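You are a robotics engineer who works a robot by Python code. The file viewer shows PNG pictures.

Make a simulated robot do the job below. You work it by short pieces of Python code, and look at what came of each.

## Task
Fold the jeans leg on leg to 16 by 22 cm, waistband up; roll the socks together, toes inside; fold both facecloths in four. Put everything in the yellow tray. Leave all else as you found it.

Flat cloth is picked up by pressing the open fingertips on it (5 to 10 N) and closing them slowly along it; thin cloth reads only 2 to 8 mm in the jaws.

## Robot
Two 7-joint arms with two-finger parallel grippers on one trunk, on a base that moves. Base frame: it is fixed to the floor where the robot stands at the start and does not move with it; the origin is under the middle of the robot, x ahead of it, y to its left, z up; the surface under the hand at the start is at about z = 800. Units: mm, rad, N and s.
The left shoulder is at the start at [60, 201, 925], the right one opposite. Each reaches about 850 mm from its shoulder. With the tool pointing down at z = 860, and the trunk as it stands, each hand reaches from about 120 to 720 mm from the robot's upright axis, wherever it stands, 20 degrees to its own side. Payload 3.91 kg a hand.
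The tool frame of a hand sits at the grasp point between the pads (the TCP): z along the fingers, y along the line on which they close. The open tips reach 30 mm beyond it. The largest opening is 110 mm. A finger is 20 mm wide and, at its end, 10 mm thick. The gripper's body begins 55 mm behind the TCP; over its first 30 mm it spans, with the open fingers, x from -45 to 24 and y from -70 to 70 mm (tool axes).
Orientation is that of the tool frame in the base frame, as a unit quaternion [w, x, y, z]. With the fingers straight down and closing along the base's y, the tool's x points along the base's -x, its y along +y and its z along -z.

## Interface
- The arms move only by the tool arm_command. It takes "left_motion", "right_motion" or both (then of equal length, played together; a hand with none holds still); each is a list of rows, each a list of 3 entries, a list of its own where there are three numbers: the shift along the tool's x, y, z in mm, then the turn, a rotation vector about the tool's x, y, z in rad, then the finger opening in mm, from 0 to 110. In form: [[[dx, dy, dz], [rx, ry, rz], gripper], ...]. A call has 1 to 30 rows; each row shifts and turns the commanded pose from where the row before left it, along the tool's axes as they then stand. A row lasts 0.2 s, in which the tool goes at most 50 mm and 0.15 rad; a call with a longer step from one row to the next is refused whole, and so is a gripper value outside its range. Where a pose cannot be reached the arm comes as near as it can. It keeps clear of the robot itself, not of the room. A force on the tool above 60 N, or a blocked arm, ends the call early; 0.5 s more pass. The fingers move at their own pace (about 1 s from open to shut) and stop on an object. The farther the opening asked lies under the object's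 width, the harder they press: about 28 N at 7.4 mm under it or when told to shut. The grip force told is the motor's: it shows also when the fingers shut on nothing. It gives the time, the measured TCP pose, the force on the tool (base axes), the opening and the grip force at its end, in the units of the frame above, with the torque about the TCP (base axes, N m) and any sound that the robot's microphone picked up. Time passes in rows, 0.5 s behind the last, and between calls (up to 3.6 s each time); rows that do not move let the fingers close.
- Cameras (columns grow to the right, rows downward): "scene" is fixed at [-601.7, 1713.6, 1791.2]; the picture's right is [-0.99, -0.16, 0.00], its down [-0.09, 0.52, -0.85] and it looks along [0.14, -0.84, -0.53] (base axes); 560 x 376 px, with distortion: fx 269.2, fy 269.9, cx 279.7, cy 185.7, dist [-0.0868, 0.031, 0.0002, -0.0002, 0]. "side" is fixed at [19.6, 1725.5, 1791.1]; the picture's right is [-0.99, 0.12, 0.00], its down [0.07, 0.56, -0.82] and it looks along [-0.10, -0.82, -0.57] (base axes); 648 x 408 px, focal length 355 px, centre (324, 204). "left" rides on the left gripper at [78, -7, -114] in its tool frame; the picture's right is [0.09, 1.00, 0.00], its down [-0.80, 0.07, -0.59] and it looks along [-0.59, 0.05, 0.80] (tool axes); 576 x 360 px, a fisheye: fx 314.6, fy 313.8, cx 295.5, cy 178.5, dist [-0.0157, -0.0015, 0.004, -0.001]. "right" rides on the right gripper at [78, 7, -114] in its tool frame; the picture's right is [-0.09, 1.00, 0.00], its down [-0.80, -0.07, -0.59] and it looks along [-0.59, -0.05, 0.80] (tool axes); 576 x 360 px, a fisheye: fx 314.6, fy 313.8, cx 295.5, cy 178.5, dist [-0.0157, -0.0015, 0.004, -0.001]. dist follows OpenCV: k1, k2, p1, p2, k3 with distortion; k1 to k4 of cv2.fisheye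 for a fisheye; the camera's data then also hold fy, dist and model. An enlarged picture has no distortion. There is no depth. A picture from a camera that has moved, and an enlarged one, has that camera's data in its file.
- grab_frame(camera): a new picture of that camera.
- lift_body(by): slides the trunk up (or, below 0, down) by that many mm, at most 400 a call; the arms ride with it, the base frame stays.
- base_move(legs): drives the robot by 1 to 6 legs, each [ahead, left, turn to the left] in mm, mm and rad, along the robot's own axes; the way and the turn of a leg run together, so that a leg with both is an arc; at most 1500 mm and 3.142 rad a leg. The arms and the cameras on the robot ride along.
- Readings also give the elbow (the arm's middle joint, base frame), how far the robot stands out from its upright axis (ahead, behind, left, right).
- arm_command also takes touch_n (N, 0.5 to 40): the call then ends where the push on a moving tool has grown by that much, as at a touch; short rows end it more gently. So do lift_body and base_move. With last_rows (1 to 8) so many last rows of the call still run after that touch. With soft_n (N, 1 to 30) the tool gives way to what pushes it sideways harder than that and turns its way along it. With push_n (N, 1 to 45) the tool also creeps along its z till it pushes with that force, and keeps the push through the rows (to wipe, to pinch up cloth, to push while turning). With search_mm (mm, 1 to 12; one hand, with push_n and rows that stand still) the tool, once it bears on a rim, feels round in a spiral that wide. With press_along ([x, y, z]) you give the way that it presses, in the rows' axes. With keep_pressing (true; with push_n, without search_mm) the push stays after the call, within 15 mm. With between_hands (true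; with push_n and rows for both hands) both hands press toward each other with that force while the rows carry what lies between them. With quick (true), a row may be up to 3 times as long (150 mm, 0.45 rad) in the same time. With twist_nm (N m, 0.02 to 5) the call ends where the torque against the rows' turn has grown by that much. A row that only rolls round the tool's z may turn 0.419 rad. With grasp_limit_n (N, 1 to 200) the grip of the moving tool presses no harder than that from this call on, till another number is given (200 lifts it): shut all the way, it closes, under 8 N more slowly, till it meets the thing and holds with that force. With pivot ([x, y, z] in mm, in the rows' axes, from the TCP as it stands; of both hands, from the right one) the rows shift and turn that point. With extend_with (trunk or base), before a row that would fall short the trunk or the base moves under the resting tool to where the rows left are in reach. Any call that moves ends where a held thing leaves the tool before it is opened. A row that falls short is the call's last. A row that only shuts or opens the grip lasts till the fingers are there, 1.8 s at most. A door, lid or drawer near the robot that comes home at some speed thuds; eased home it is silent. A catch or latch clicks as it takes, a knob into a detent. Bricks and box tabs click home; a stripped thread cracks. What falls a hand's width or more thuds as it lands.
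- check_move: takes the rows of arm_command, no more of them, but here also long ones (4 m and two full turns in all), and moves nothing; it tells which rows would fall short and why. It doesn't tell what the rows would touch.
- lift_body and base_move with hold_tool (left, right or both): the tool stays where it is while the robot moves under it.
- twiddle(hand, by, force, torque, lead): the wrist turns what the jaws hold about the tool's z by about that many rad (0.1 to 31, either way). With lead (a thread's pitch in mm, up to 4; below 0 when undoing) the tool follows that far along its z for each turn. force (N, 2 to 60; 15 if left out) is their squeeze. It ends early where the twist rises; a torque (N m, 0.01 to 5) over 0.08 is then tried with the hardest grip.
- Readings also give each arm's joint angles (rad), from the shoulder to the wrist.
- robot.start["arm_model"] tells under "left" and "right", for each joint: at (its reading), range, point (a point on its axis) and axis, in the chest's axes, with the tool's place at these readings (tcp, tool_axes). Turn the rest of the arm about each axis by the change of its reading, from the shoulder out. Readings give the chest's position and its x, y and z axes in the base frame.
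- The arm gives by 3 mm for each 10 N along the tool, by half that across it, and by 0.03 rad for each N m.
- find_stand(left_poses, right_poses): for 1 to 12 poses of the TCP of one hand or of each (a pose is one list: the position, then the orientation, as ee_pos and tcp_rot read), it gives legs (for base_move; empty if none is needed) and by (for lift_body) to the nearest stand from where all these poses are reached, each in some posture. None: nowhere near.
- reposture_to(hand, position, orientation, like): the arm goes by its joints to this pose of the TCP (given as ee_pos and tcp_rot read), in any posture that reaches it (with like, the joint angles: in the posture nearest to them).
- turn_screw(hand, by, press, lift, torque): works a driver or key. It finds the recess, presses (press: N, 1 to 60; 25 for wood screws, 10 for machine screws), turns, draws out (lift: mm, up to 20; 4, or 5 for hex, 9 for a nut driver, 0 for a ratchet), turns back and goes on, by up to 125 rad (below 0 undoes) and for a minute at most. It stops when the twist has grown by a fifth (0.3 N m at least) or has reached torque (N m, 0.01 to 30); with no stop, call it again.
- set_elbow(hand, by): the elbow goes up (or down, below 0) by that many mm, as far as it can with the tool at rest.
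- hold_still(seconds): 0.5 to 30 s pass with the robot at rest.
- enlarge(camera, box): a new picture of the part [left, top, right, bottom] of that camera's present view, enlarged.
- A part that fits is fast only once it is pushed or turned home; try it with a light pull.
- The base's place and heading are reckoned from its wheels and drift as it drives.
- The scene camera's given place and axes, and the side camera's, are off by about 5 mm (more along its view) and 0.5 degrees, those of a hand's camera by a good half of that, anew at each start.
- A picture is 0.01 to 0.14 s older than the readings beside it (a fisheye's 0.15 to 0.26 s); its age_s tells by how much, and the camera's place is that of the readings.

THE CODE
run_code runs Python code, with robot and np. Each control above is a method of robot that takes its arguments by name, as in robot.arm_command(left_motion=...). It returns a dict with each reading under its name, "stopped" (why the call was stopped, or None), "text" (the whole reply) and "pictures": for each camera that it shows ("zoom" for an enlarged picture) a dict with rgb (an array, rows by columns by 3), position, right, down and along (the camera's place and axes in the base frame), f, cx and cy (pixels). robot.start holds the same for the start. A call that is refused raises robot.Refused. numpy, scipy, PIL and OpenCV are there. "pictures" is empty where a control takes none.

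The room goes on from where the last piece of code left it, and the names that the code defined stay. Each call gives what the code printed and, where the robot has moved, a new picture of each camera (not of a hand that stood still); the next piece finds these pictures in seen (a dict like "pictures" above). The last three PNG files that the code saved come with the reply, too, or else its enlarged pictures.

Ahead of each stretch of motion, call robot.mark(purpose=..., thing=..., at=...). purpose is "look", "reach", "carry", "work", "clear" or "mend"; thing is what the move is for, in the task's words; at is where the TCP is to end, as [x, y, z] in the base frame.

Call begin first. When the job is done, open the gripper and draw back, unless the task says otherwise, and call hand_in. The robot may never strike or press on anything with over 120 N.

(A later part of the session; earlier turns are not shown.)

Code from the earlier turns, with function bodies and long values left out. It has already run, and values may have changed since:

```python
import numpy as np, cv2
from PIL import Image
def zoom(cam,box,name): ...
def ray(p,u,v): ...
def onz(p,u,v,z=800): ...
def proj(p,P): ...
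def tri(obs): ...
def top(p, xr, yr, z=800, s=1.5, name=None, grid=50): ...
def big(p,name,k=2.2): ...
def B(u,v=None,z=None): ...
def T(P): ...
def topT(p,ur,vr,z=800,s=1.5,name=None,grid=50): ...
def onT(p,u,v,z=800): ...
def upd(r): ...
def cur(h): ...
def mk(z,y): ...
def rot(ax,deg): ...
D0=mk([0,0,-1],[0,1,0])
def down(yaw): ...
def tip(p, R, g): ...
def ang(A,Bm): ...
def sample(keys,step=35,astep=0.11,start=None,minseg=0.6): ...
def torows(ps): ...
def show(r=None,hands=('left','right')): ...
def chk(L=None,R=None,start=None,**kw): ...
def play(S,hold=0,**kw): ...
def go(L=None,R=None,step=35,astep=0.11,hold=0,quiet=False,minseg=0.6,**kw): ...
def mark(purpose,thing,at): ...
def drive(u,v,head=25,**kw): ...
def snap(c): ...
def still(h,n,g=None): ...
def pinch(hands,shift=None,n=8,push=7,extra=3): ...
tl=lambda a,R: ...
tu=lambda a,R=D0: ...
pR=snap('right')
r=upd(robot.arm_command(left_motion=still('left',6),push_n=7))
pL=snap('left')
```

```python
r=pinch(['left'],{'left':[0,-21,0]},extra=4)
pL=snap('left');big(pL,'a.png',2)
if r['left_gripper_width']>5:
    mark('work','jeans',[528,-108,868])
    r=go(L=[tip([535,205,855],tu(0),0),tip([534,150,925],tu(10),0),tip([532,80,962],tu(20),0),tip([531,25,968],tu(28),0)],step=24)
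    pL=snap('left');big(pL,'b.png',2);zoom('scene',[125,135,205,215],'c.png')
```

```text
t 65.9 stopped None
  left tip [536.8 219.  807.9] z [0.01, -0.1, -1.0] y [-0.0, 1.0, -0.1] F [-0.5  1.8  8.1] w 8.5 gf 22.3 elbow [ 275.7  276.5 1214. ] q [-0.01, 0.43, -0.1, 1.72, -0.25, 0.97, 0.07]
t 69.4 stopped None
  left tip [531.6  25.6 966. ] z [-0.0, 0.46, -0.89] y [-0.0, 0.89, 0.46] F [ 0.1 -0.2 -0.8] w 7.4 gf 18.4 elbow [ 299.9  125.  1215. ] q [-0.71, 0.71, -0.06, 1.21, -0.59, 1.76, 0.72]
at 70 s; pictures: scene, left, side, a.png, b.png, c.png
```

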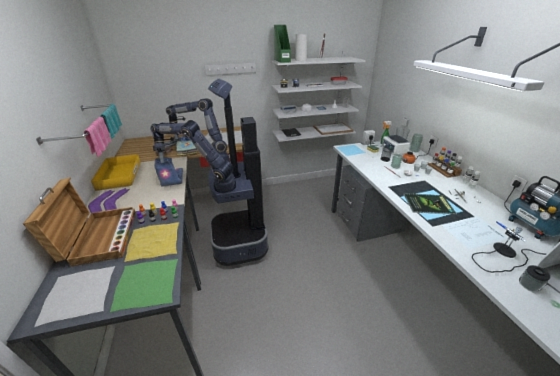

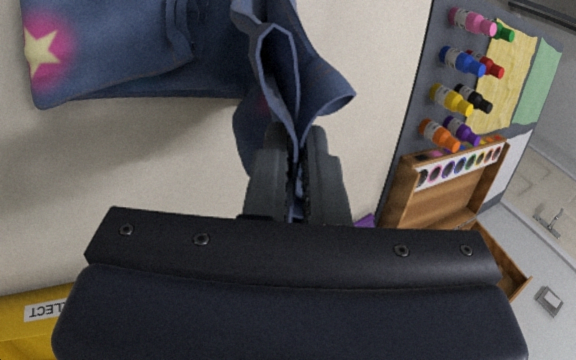

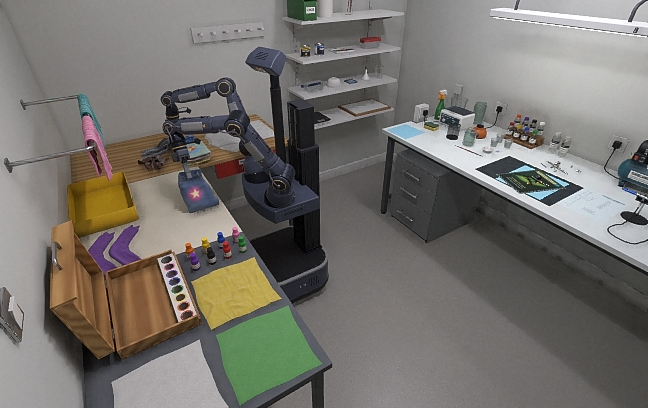

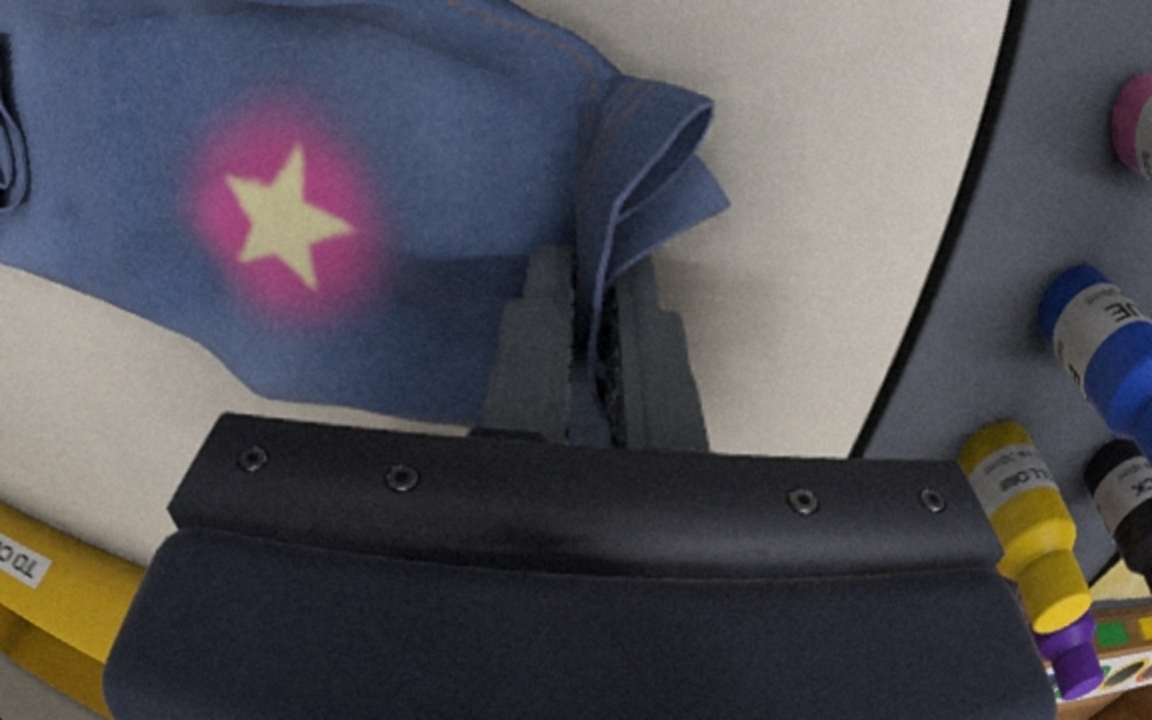

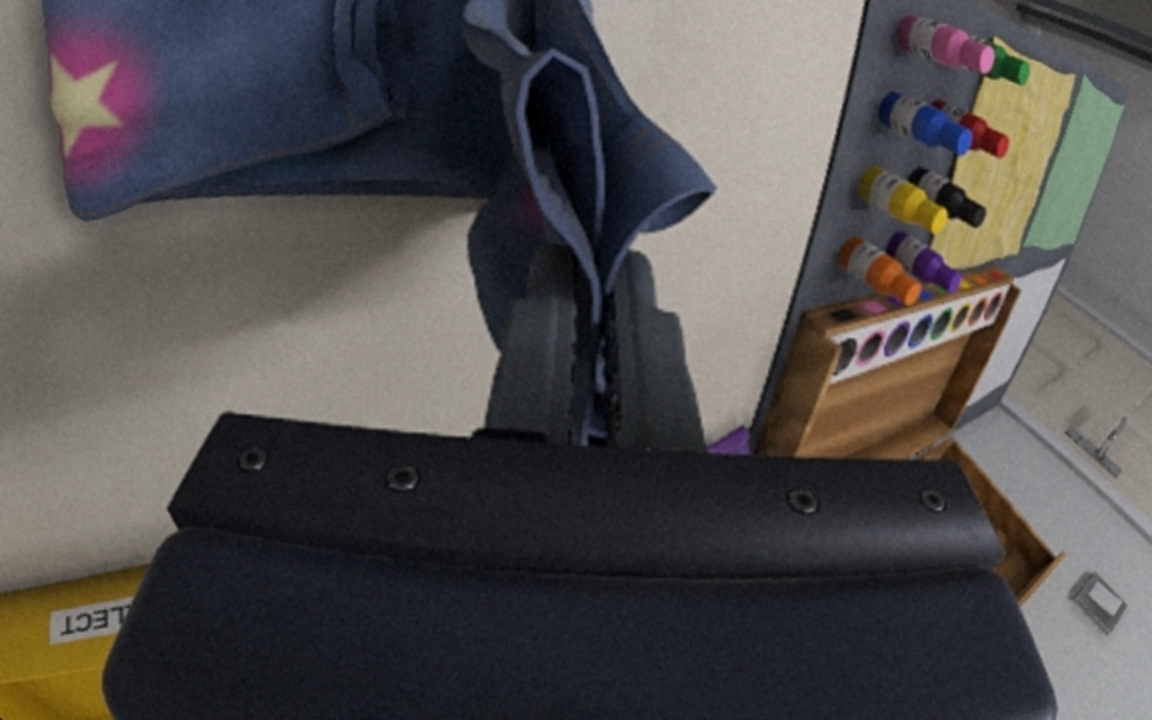

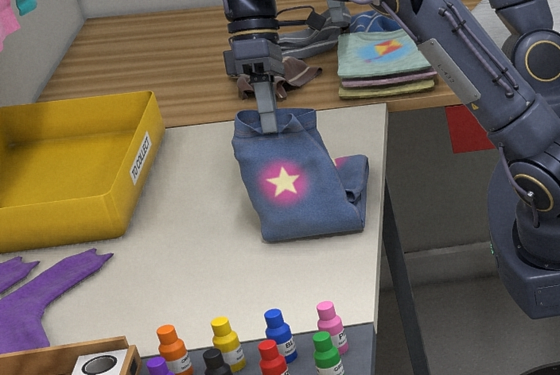

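```python
r=go(L=[tip([530,-25,938],tu(38),0),tip([528,-62,895],tu(48),0),tip([526,-80,852],tu(55),0)],step=18)
pL=snap('left');pR=snap('right');big(pL,'a.png',2);ps=zoom('side',[160,160,230,215],'b.png')
topT(pL,(400,640),(-260,160),z=825,s=2.6,grid=20,name='c.png')
print(T(pL['position']))
```

```text
t 72.4 stopped None
  left tip [525.5 -79.6 851. ] z [-0.0, 0.82, -0.57] y [-0.0, 0.57, 0.82] F [ 0.1 -0.   0.3] w 7.3 gf 18.3 elbow [ 338.   -41.8 1085. ] q [-0.89, 1.34, -0.14, 0.82, -0.7, 2.01, 0.85]
[ 447.1 -202.5  925.5]
at 72 s; pictures: scene, left, side, a.png, b.png, c.png
```

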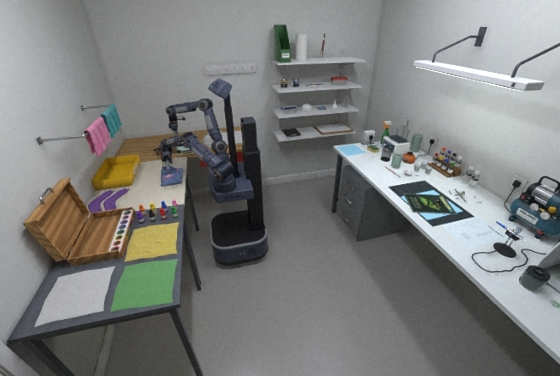

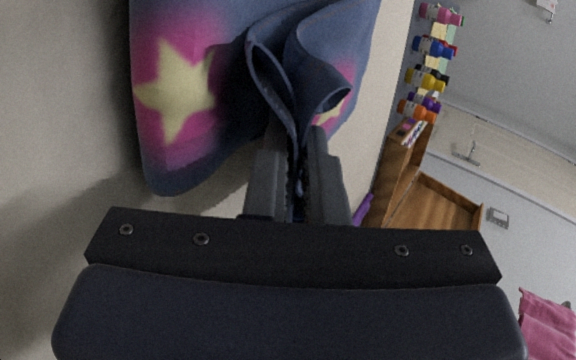

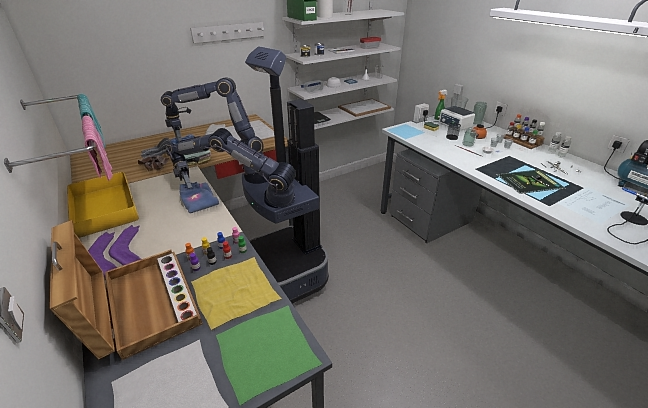

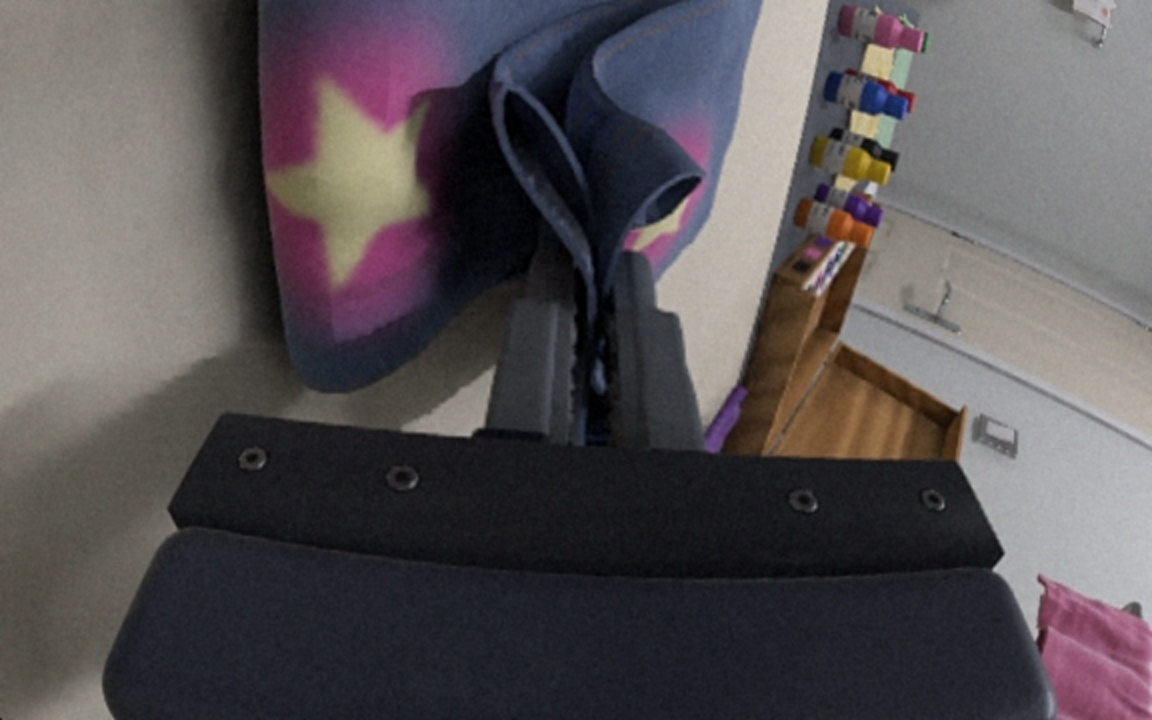

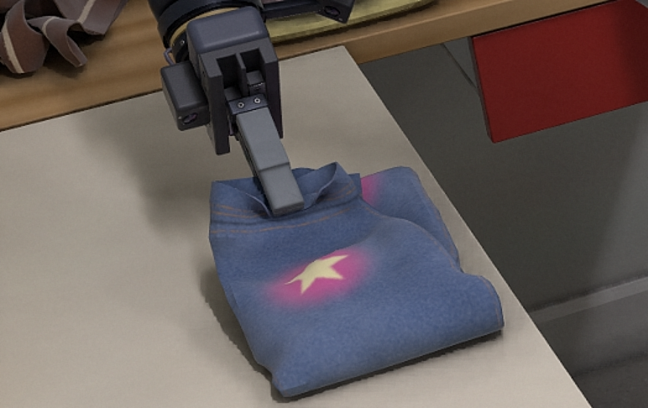

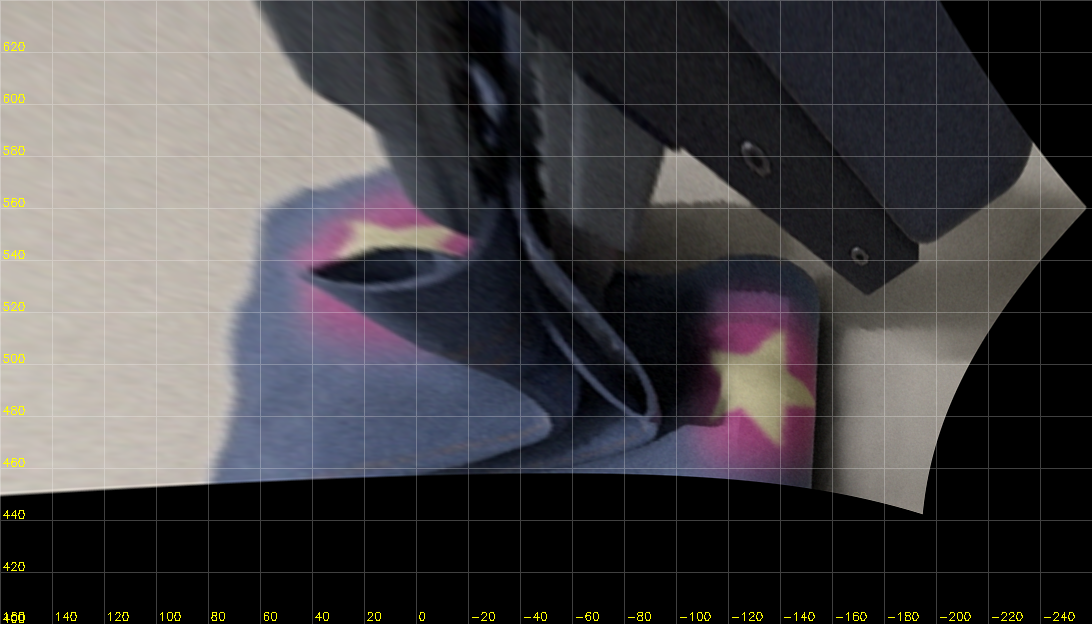

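```python
for a in [(285,395),(390,362),(498,331)]: print('fold bottom',onT(ps,*a,800))
for a in [(415,167),(385,170)]: print('hem fold top',[onT(ps,*a,z) for z in (820,830,840)])
a=topT(ps,(390,640),(-260,140),z=800,s=2.4,grid=20)
pR=snap('right');b=topT(pR,(390,640),(-260,140),z=815,s=2.4,grid=20)
Image.fromarray(np.vstack([a,b])).save('a.png')
pT=robot.enlarge(camera='left',box=[480,270,576,360])['pictures']['zoom'];Image.fromarray(pT['rgb']).save('b.png')
```

```text
fold bottom [569.1  62.7 800. ]
fold bottom [501.5  61.7 800. ]
fold bottom [430.5  64.1 800. ]
hem fold top [array([ 421.5, -138. ,  820. ]), array([ 424.9, -120.5,  830. ]), array([ 428.2, -103.1,  840. ])]
hem fold top [array([ 440.9, -145.1,  820. ]), array([ 444. , -127.6,  830. ]), array([ 447.2, -110.1,  840. ])]
at 72 s; pictures: a.png, b.png
```

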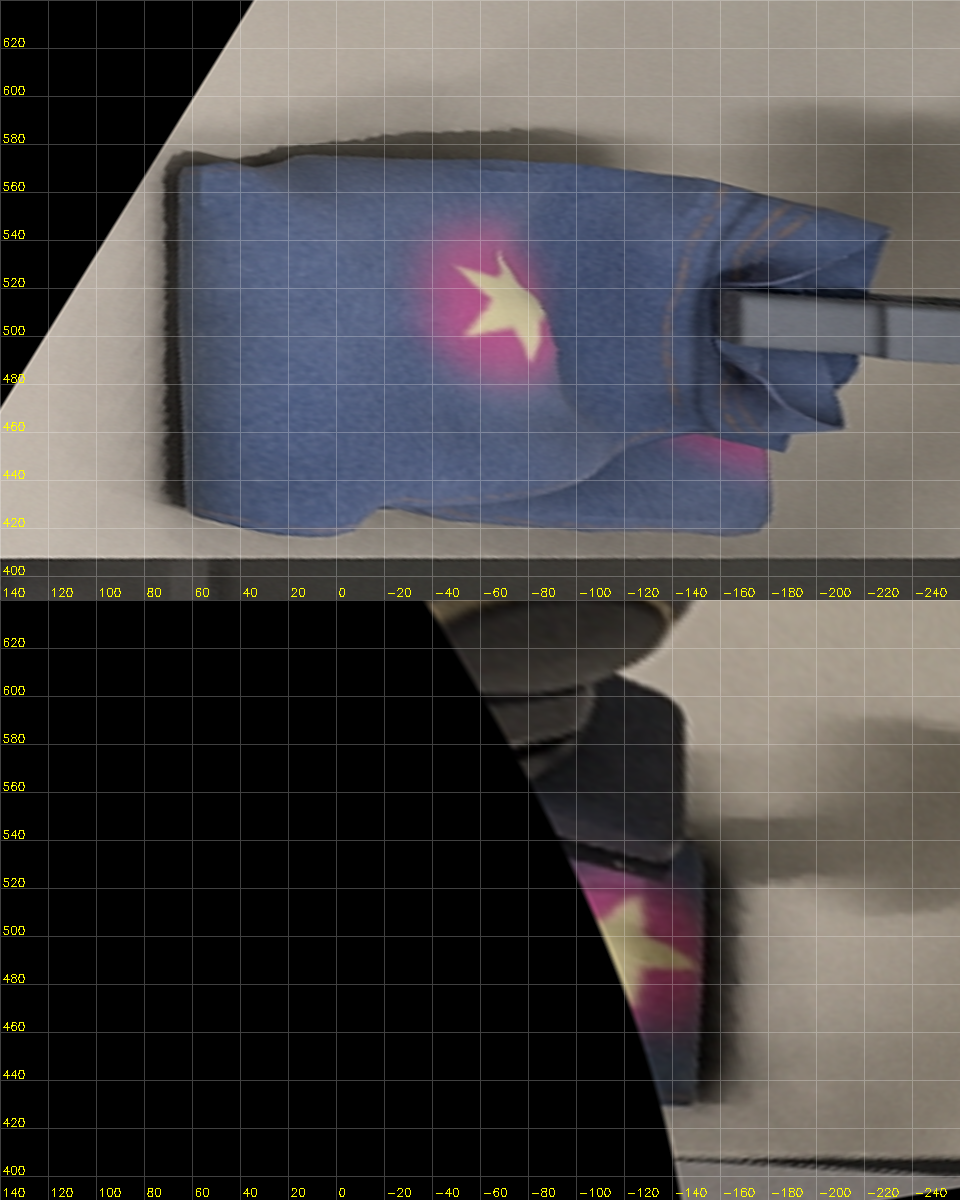

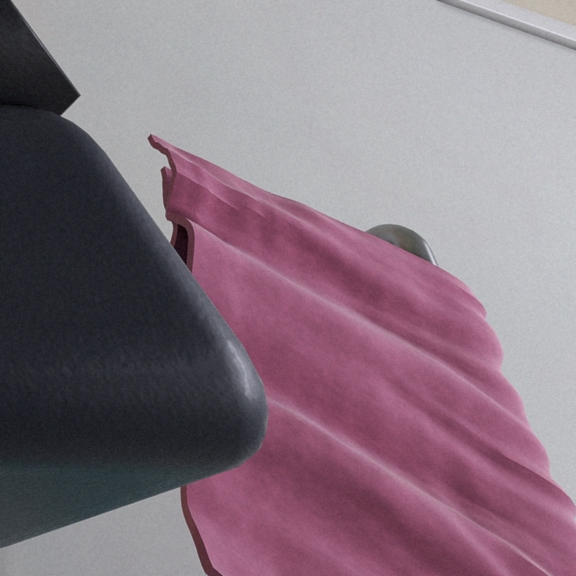

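```python
r=go(L=[tip([526,-91,846],tu(54),0),tip([526,-97,852],tu(52),26),tip([526,-116,854],tu(44),34),tip([526,-148,852],tu(34),36)],step=8,minseg=2)
pL=snap('left');big(pL,'a.png',2);ps=zoom('side',[160,160,230,215],'b.png');zoom('scene',[145,155,195,195],'c.png')
```

```text
t 74.7 stopped None
  left tip [ 526.  -147.7  853. ] z [-0.0, 0.56, -0.83] y [0.0, 0.83, 0.56] F [0.2 0.  0.4] w 34.3 gf 0.1 elbow [ 339.5  -31.4 1097. ] q [-0.88, 1.3, -0.04, 0.7, -0.55, 1.89, 0.89]
at 75 s; pictures: scene, left, side, a.png, b.png, c.png
```

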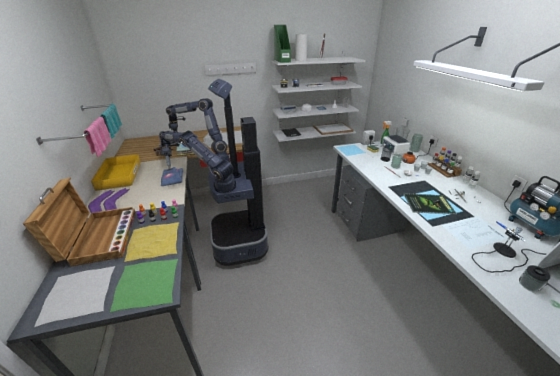

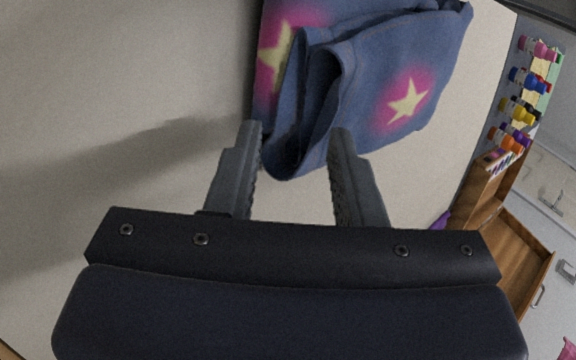

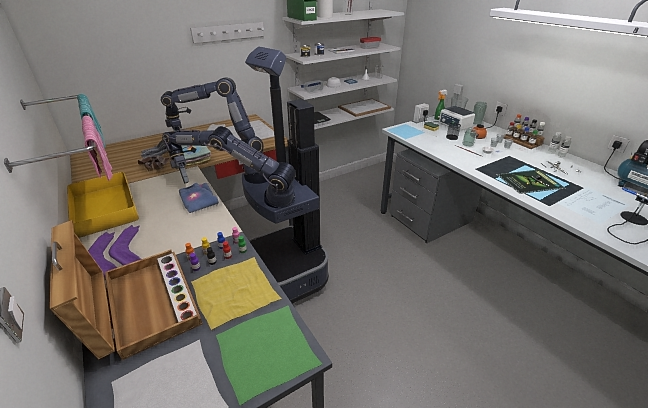

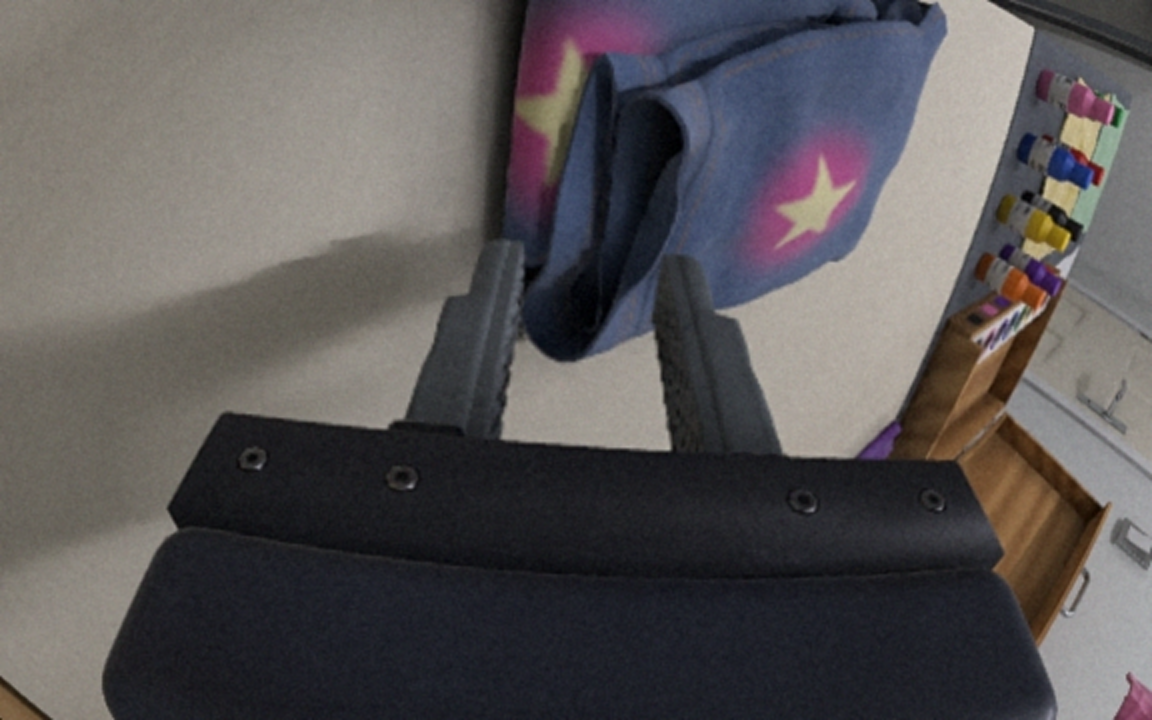

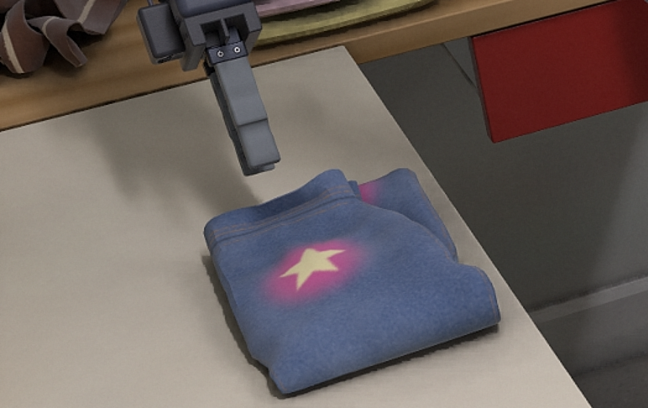

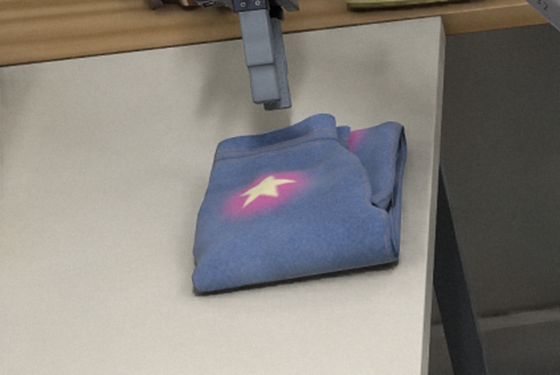

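```python
JL=rot('v',-20)@rot('u',-18)@D0; JR=rot('v',-20)@rot('u',4)@D0
mark('reach','jeans',[490,55,843])
L=[tip([524,-148,890],tu(26),40),tip([510,-50,915],tl(10,tu(4)),48),tip([496,40,905],tl(18,tu(-14)),54),tip([494,50,880],JL,54)]
R=[tip([467,-455,953],D0,50),tip([475,-340,940],tl(8,D0),52),tip([486,-180,908],tl(17,tu(3)),54),tip([488,-136,880],JR,54)]
r=go(L=L,R=R,step=[25,38,38,25])
pL=snap('left');pR=snap('right');big(pL,'a.png',2);big(pR,'b.png',2)
a=topT(pL,(400,640),(-220,120),z=820,s=2.4,grid=20);b=topT(pR,(400,640),(-220,120),z=820,s=2.4,grid=20)
Image.fromarray(np.vstack([a,b])).save('c.png');print(T(pL['position']),T(pR['position']))
```

```text
t 78.3 stopped None
  left tip [494.2  50.1 879.2] z [0.33, -0.31, -0.89] y [0.11, 0.95, -0.29] F [ 0.2 -0.3  0.1] w 54.4 gf 0.1 elbow [ 188.1  270.9 1244. ] q [-0.33, 0.17, 0.02, 2.08, -0.24, 0.59, 0.42]
  right tip [ 487.9 -135.8  880.2] z [0.34, 0.07, -0.94] y [-0.03, 1.0, 0.06] F [-0.4 -0.4  0.1] w 54.0 gf 0.0 elbow [ 178.2 -301.6 1251. ] q [-0.72, 0.2, -0.3, 2.05, -0.49, 0.75, 0.69]
[372.4  87.5 980.8] [ 365.7 -138.5  989.1]
at 78 s; pictures: scene, right, left, side, a.png, b.png, c.png
```

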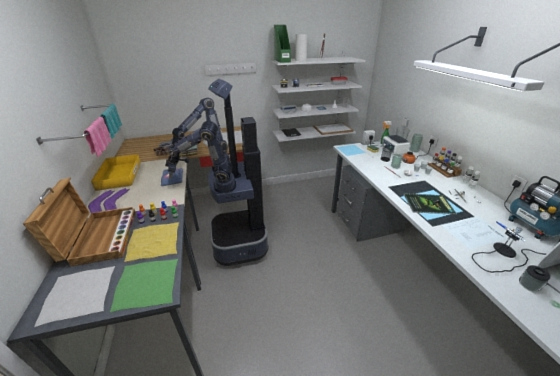

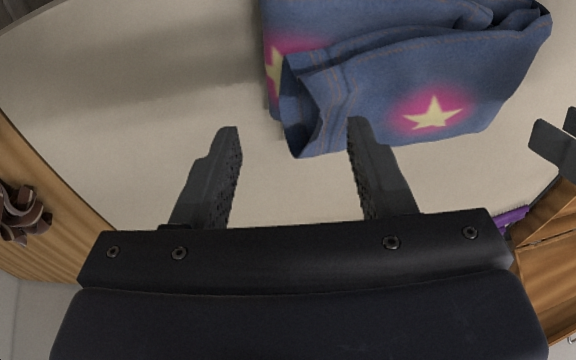

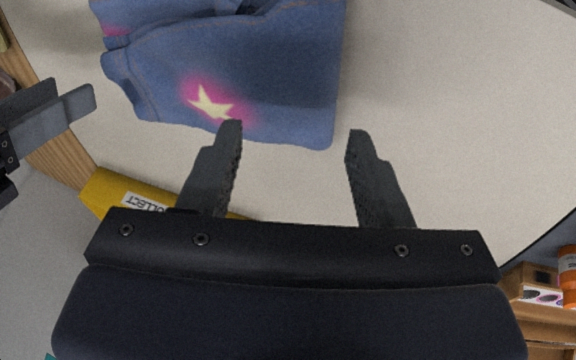

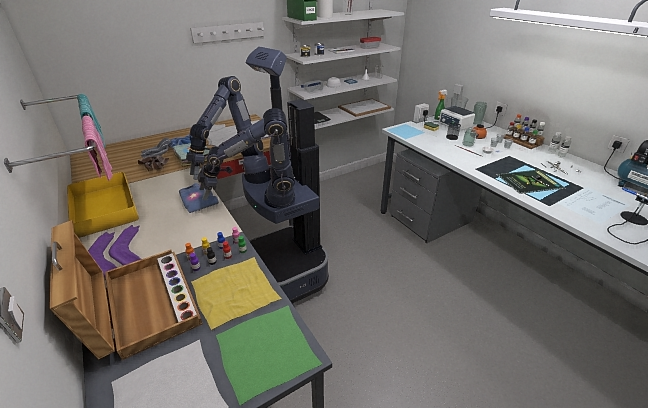

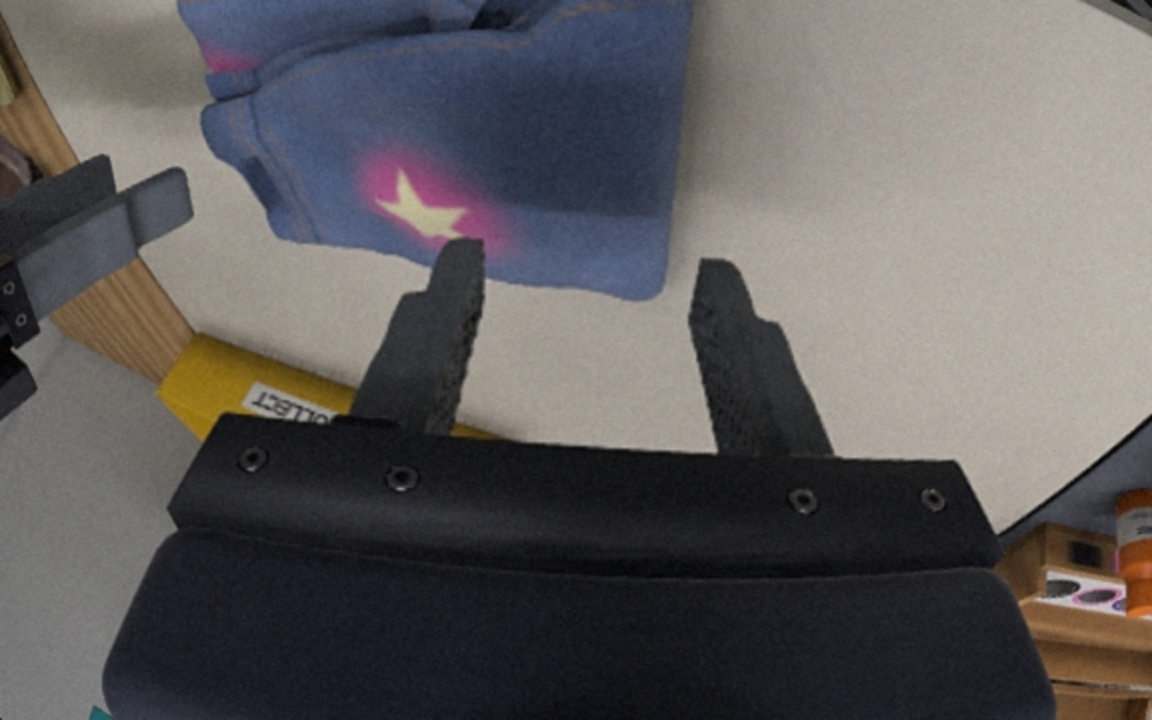

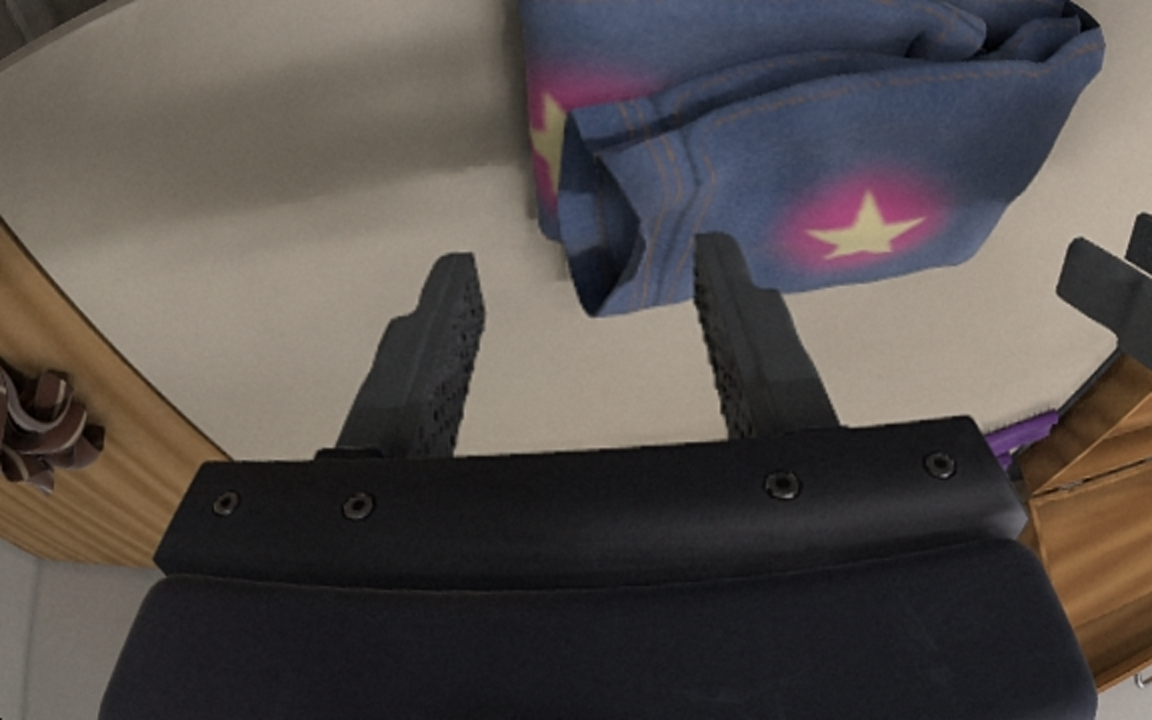

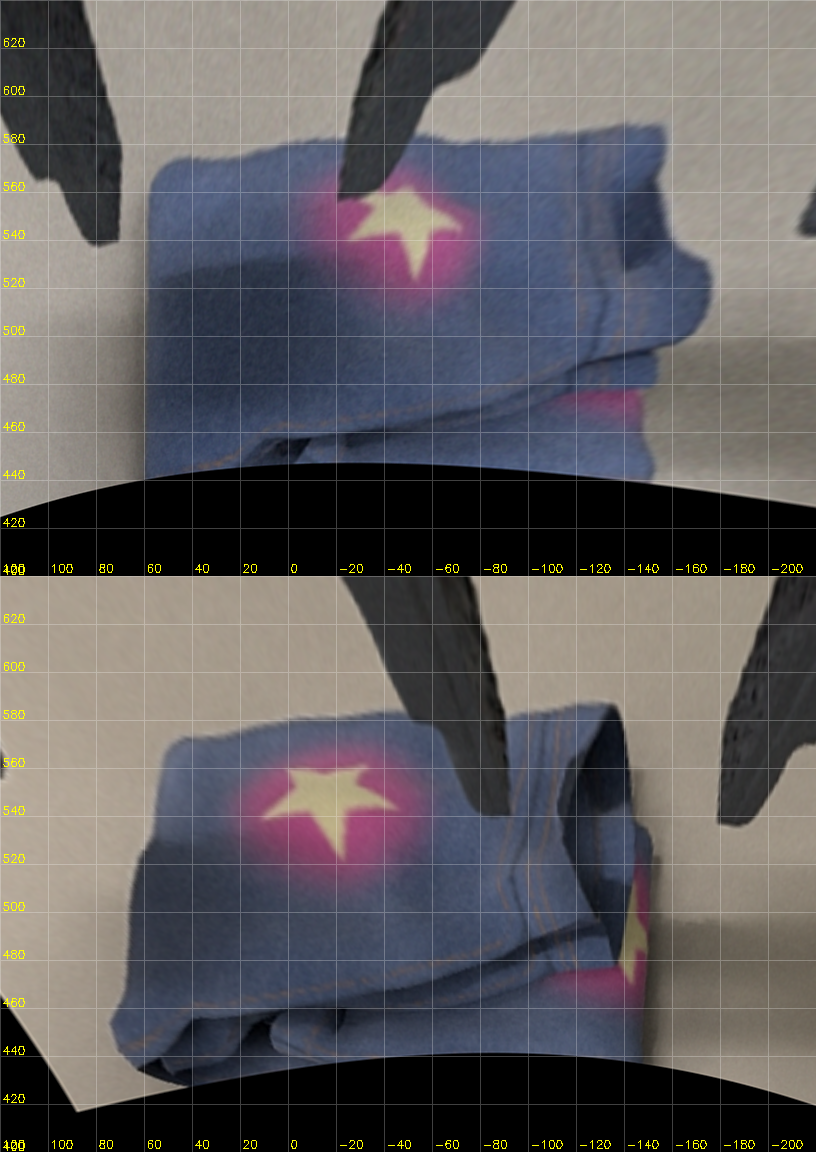

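```python
r=go(L=[tip([494,43,822],JL,54)],R=[tip([490,-131,822],JR,54)],step=18)
r=upd(robot.arm_command(left_motion=still('left',6),right_motion=still('right',6),push_n=5));show(r)
print(T(r['left_torque']).round(2).tolist(),T(r['right_torque']).round(2).tolist())
zoom('scene',[145,150,200,195],'c.png')
```

```text
t 79.6 stopped None
  left tip [493.2  42.9 822. ] z [0.32, -0.31, -0.89] y [0.1, 0.95, -0.29] F [ 0.1 -0.5  0.2] w 54.4 gf 0.4 elbow [ 228.3  255.4 1239. ] q [-0.32, 0.3, -0.01, 2.15, -0.3, 0.39, 0.46]
  right tip [ 489.8 -131.   822.7] z [0.34, 0.07, -0.94] y [-0.03, 1.0, 0.06] F [-0.9 -0.7  1.2] w 54.0 gf 0.1 elbow [ 209.6 -269.9 1250. ] q [-0.73, 0.33, -0.38, 2.14, -0.52, 0.52, 0.74]
t 81.1 stopped None
  left tip [496.1  39.9 814.3] z [0.32, -0.31, -0.89] y [0.1, 0.95, -0.29] F [ 0.1 -0.4  0.5] w 54.2 gf 0.2 elbow [ 236.1  250.7 1237. ] q [-0.32, 0.33, -0.02, 2.15, -0.3, 0.36, 0.47]
  right tip [ 490.8 -131.2  820. ] z [0.34, 0.07, -0.94] y [-0.03, 1.0, 0.06] F [-0.9 -1.   1.7] w 54.0 gf 0.0 elbow [ 212.2 -268.9 1250. ] q [-0.73, 0.34, -0.38, 2.14, -0.52, 0.52, 0.73]
[0.08, 0.03, 0.01] [0.15, 0.01, 0.06]
at 81 s; pictures: scene, right, left, side, c.png
```

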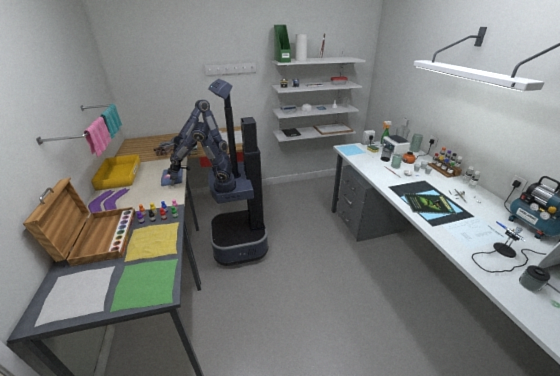

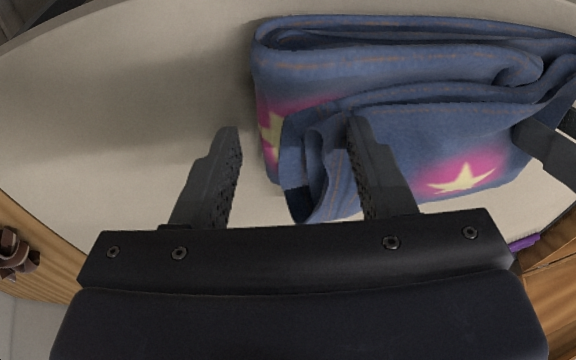

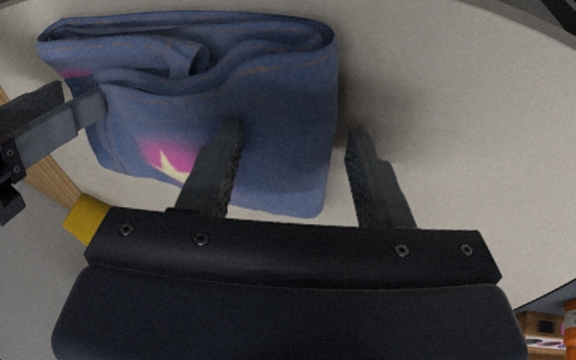

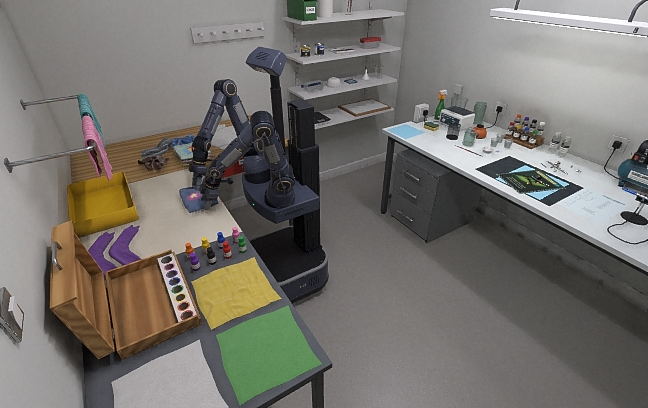

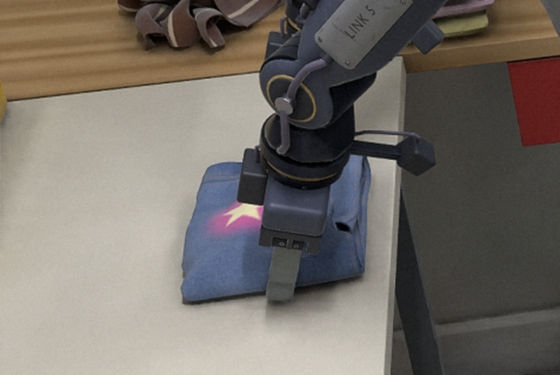

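```python
r=go(L=[tip([496,39,814],JL,54)],R=[tip([491,-130,812],JR,54)],step=4,touch_n=8)
r=go(L=[tip([496,22,810],JL,0)],R=[tip([491,-113,811],JR,0)],minseg=9,hold=4)
pL=snap('left');pR=snap('right');big(pL,'a.png',2);big(pR,'b.png',2)
```

```text
t 83.1 stopped stopped in row 3 (right hand): the force on the tool changed by as much as was asked; the commanded pose now lies on the row's line, as far along as the tool got
  left tip [496.   39.3 814.3] z [0.32, -0.31, -0.89] y [0.1, 0.95, -0.29] F [ 0.3 -0.9  2.2] w 54.1 gf 0.0 elbow [ 237.   250.3 1237. ] q [-0.33, 0.33, -0.02, 2.15, -0.31, 0.36, 0.47]
  right tip [ 491.5 -130.   816.4] z [0.35, 0.08, -0.94] y [-0.02, 1.0, 0.07] F [-1.4 -1.6  5. ] w 53.8 gf 0.1 elbow [ 214.4 -266.6 1250. ] q [-0.73, 0.35, -0.38, 2.14, -0.52, 0.49, 0.74]
t 85.9 stopped None
  left tip [496.2  23.1 811.8] z [0.33, -0.3, -0.89] y [0.11, 0.95, -0.28] F [0.8 2.4 5.9] w 8.0 gf 28.2 elbow [ 243.6  236.2 1238. ] q [-0.41, 0.36, -0.07, 2.14, -0.35, 0.34, 0.56]
  right tip [ 490.8 -114.3  817.1] z [0.35, 0.07, -0.93] y [-0.02, 1.0, 0.06] F [-0.4 -6.5 20.7] w 12.5 gf 26.0 elbow [ 217.7 -254.9 1250. ] q [-0.78, 0.38, -0.39, 2.13, -0.54, 0.5, 0.8]
at 86 s; pictures: scene, right, left, side, a.png, b.png
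```

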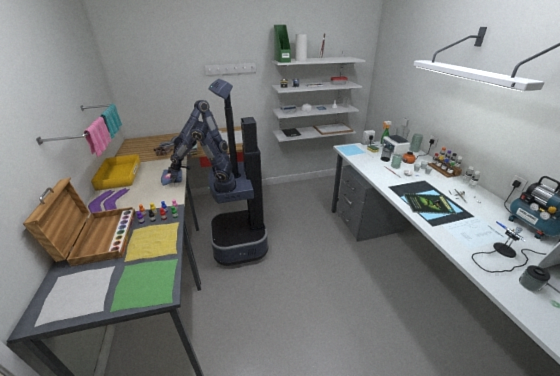

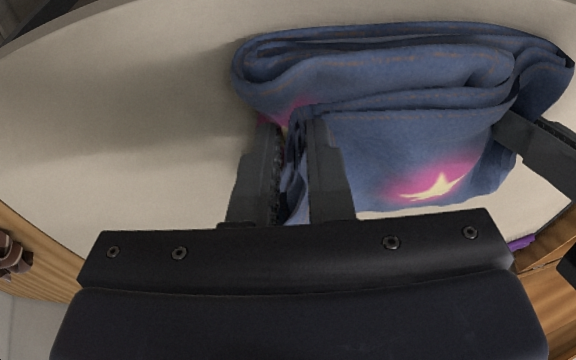

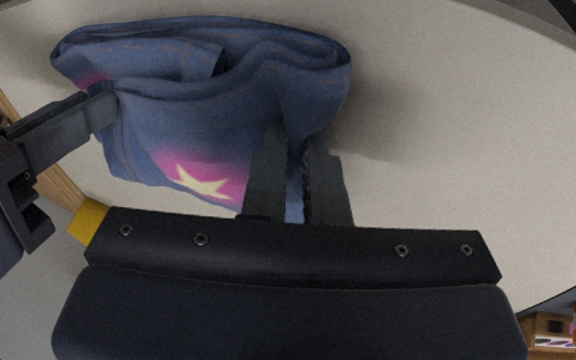

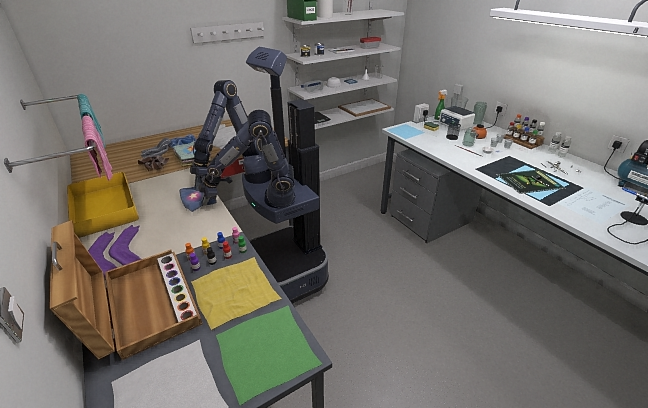

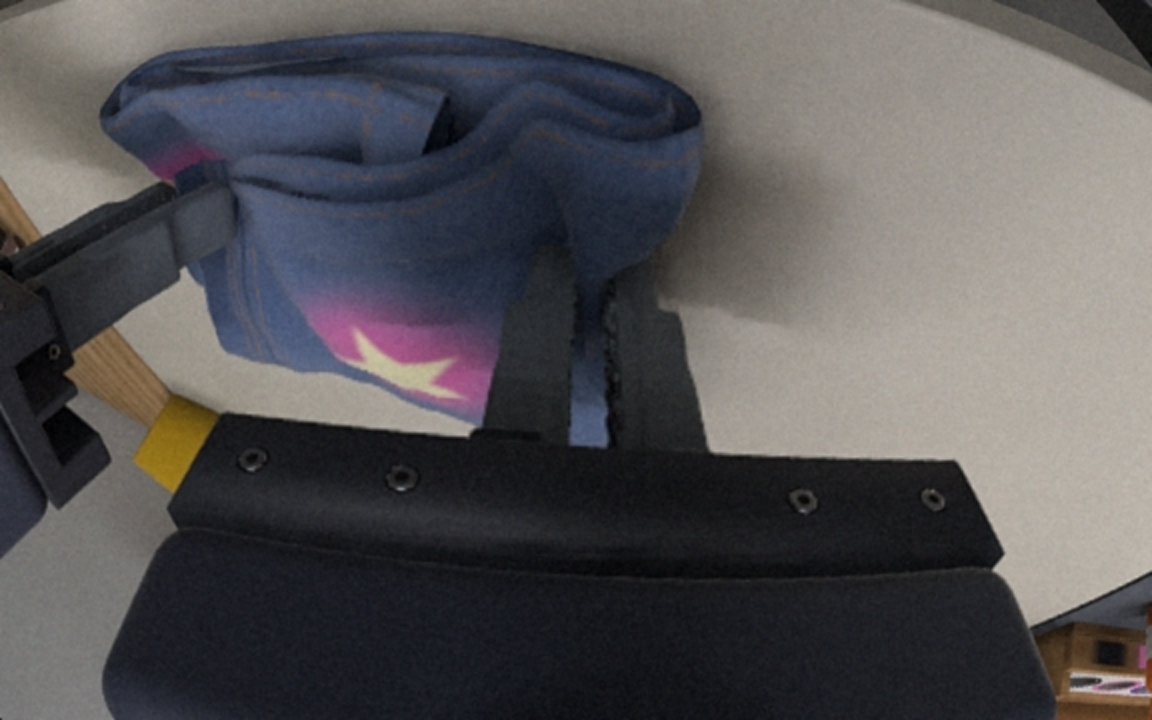

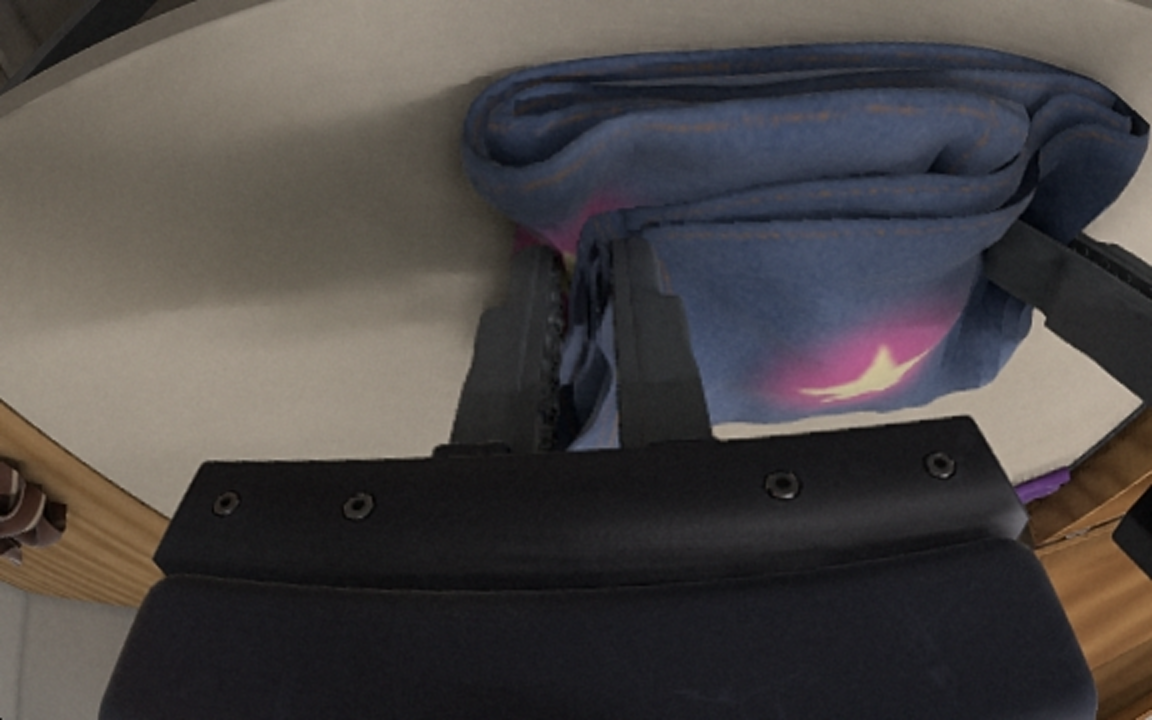

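```python
mark('carry','jeans',[880,-260,850])
r=go(L=[tip([500,25,840],JL,0),tip([512,25,875],JL,0)],R=[tip([495,-116,848],JR,0),tip([507,-116,883],JR,0)],step=12)
pL=snap('left');pR=snap('right');big(pL,'a.png',2);big(pR,'b.png',2);zoom('scene',[140,145,200,195],'c.png')
```

```text
t 87.7 stopped None
  left tip [511.9  24.6 873.4] z [0.32, -0.31, -0.89] y [0.1, 0.95, -0.29] F [ 0.3 -0.8 -0.9] w 7.8 gf 26.8 elbow [ 216.7  254.2 1243. ] q [-0.39, 0.27, 0.0, 2.0, -0.26, 0.58, 0.48]
  right tip [ 506.8 -114.3  875.4] z [0.33, 0.07, -0.94] y [-0.02, 1.0, 0.07] F [-0.3 -0.1 -0.9] w 10.6 gf 20.3 elbow [ 199.1 -278.2 1252. ] q [-0.75, 0.29, -0.32, 1.98, -0.45, 0.73, 0.68]
at 88 s; pictures: scene, right, left, side, a.png, b.png, c.png
```

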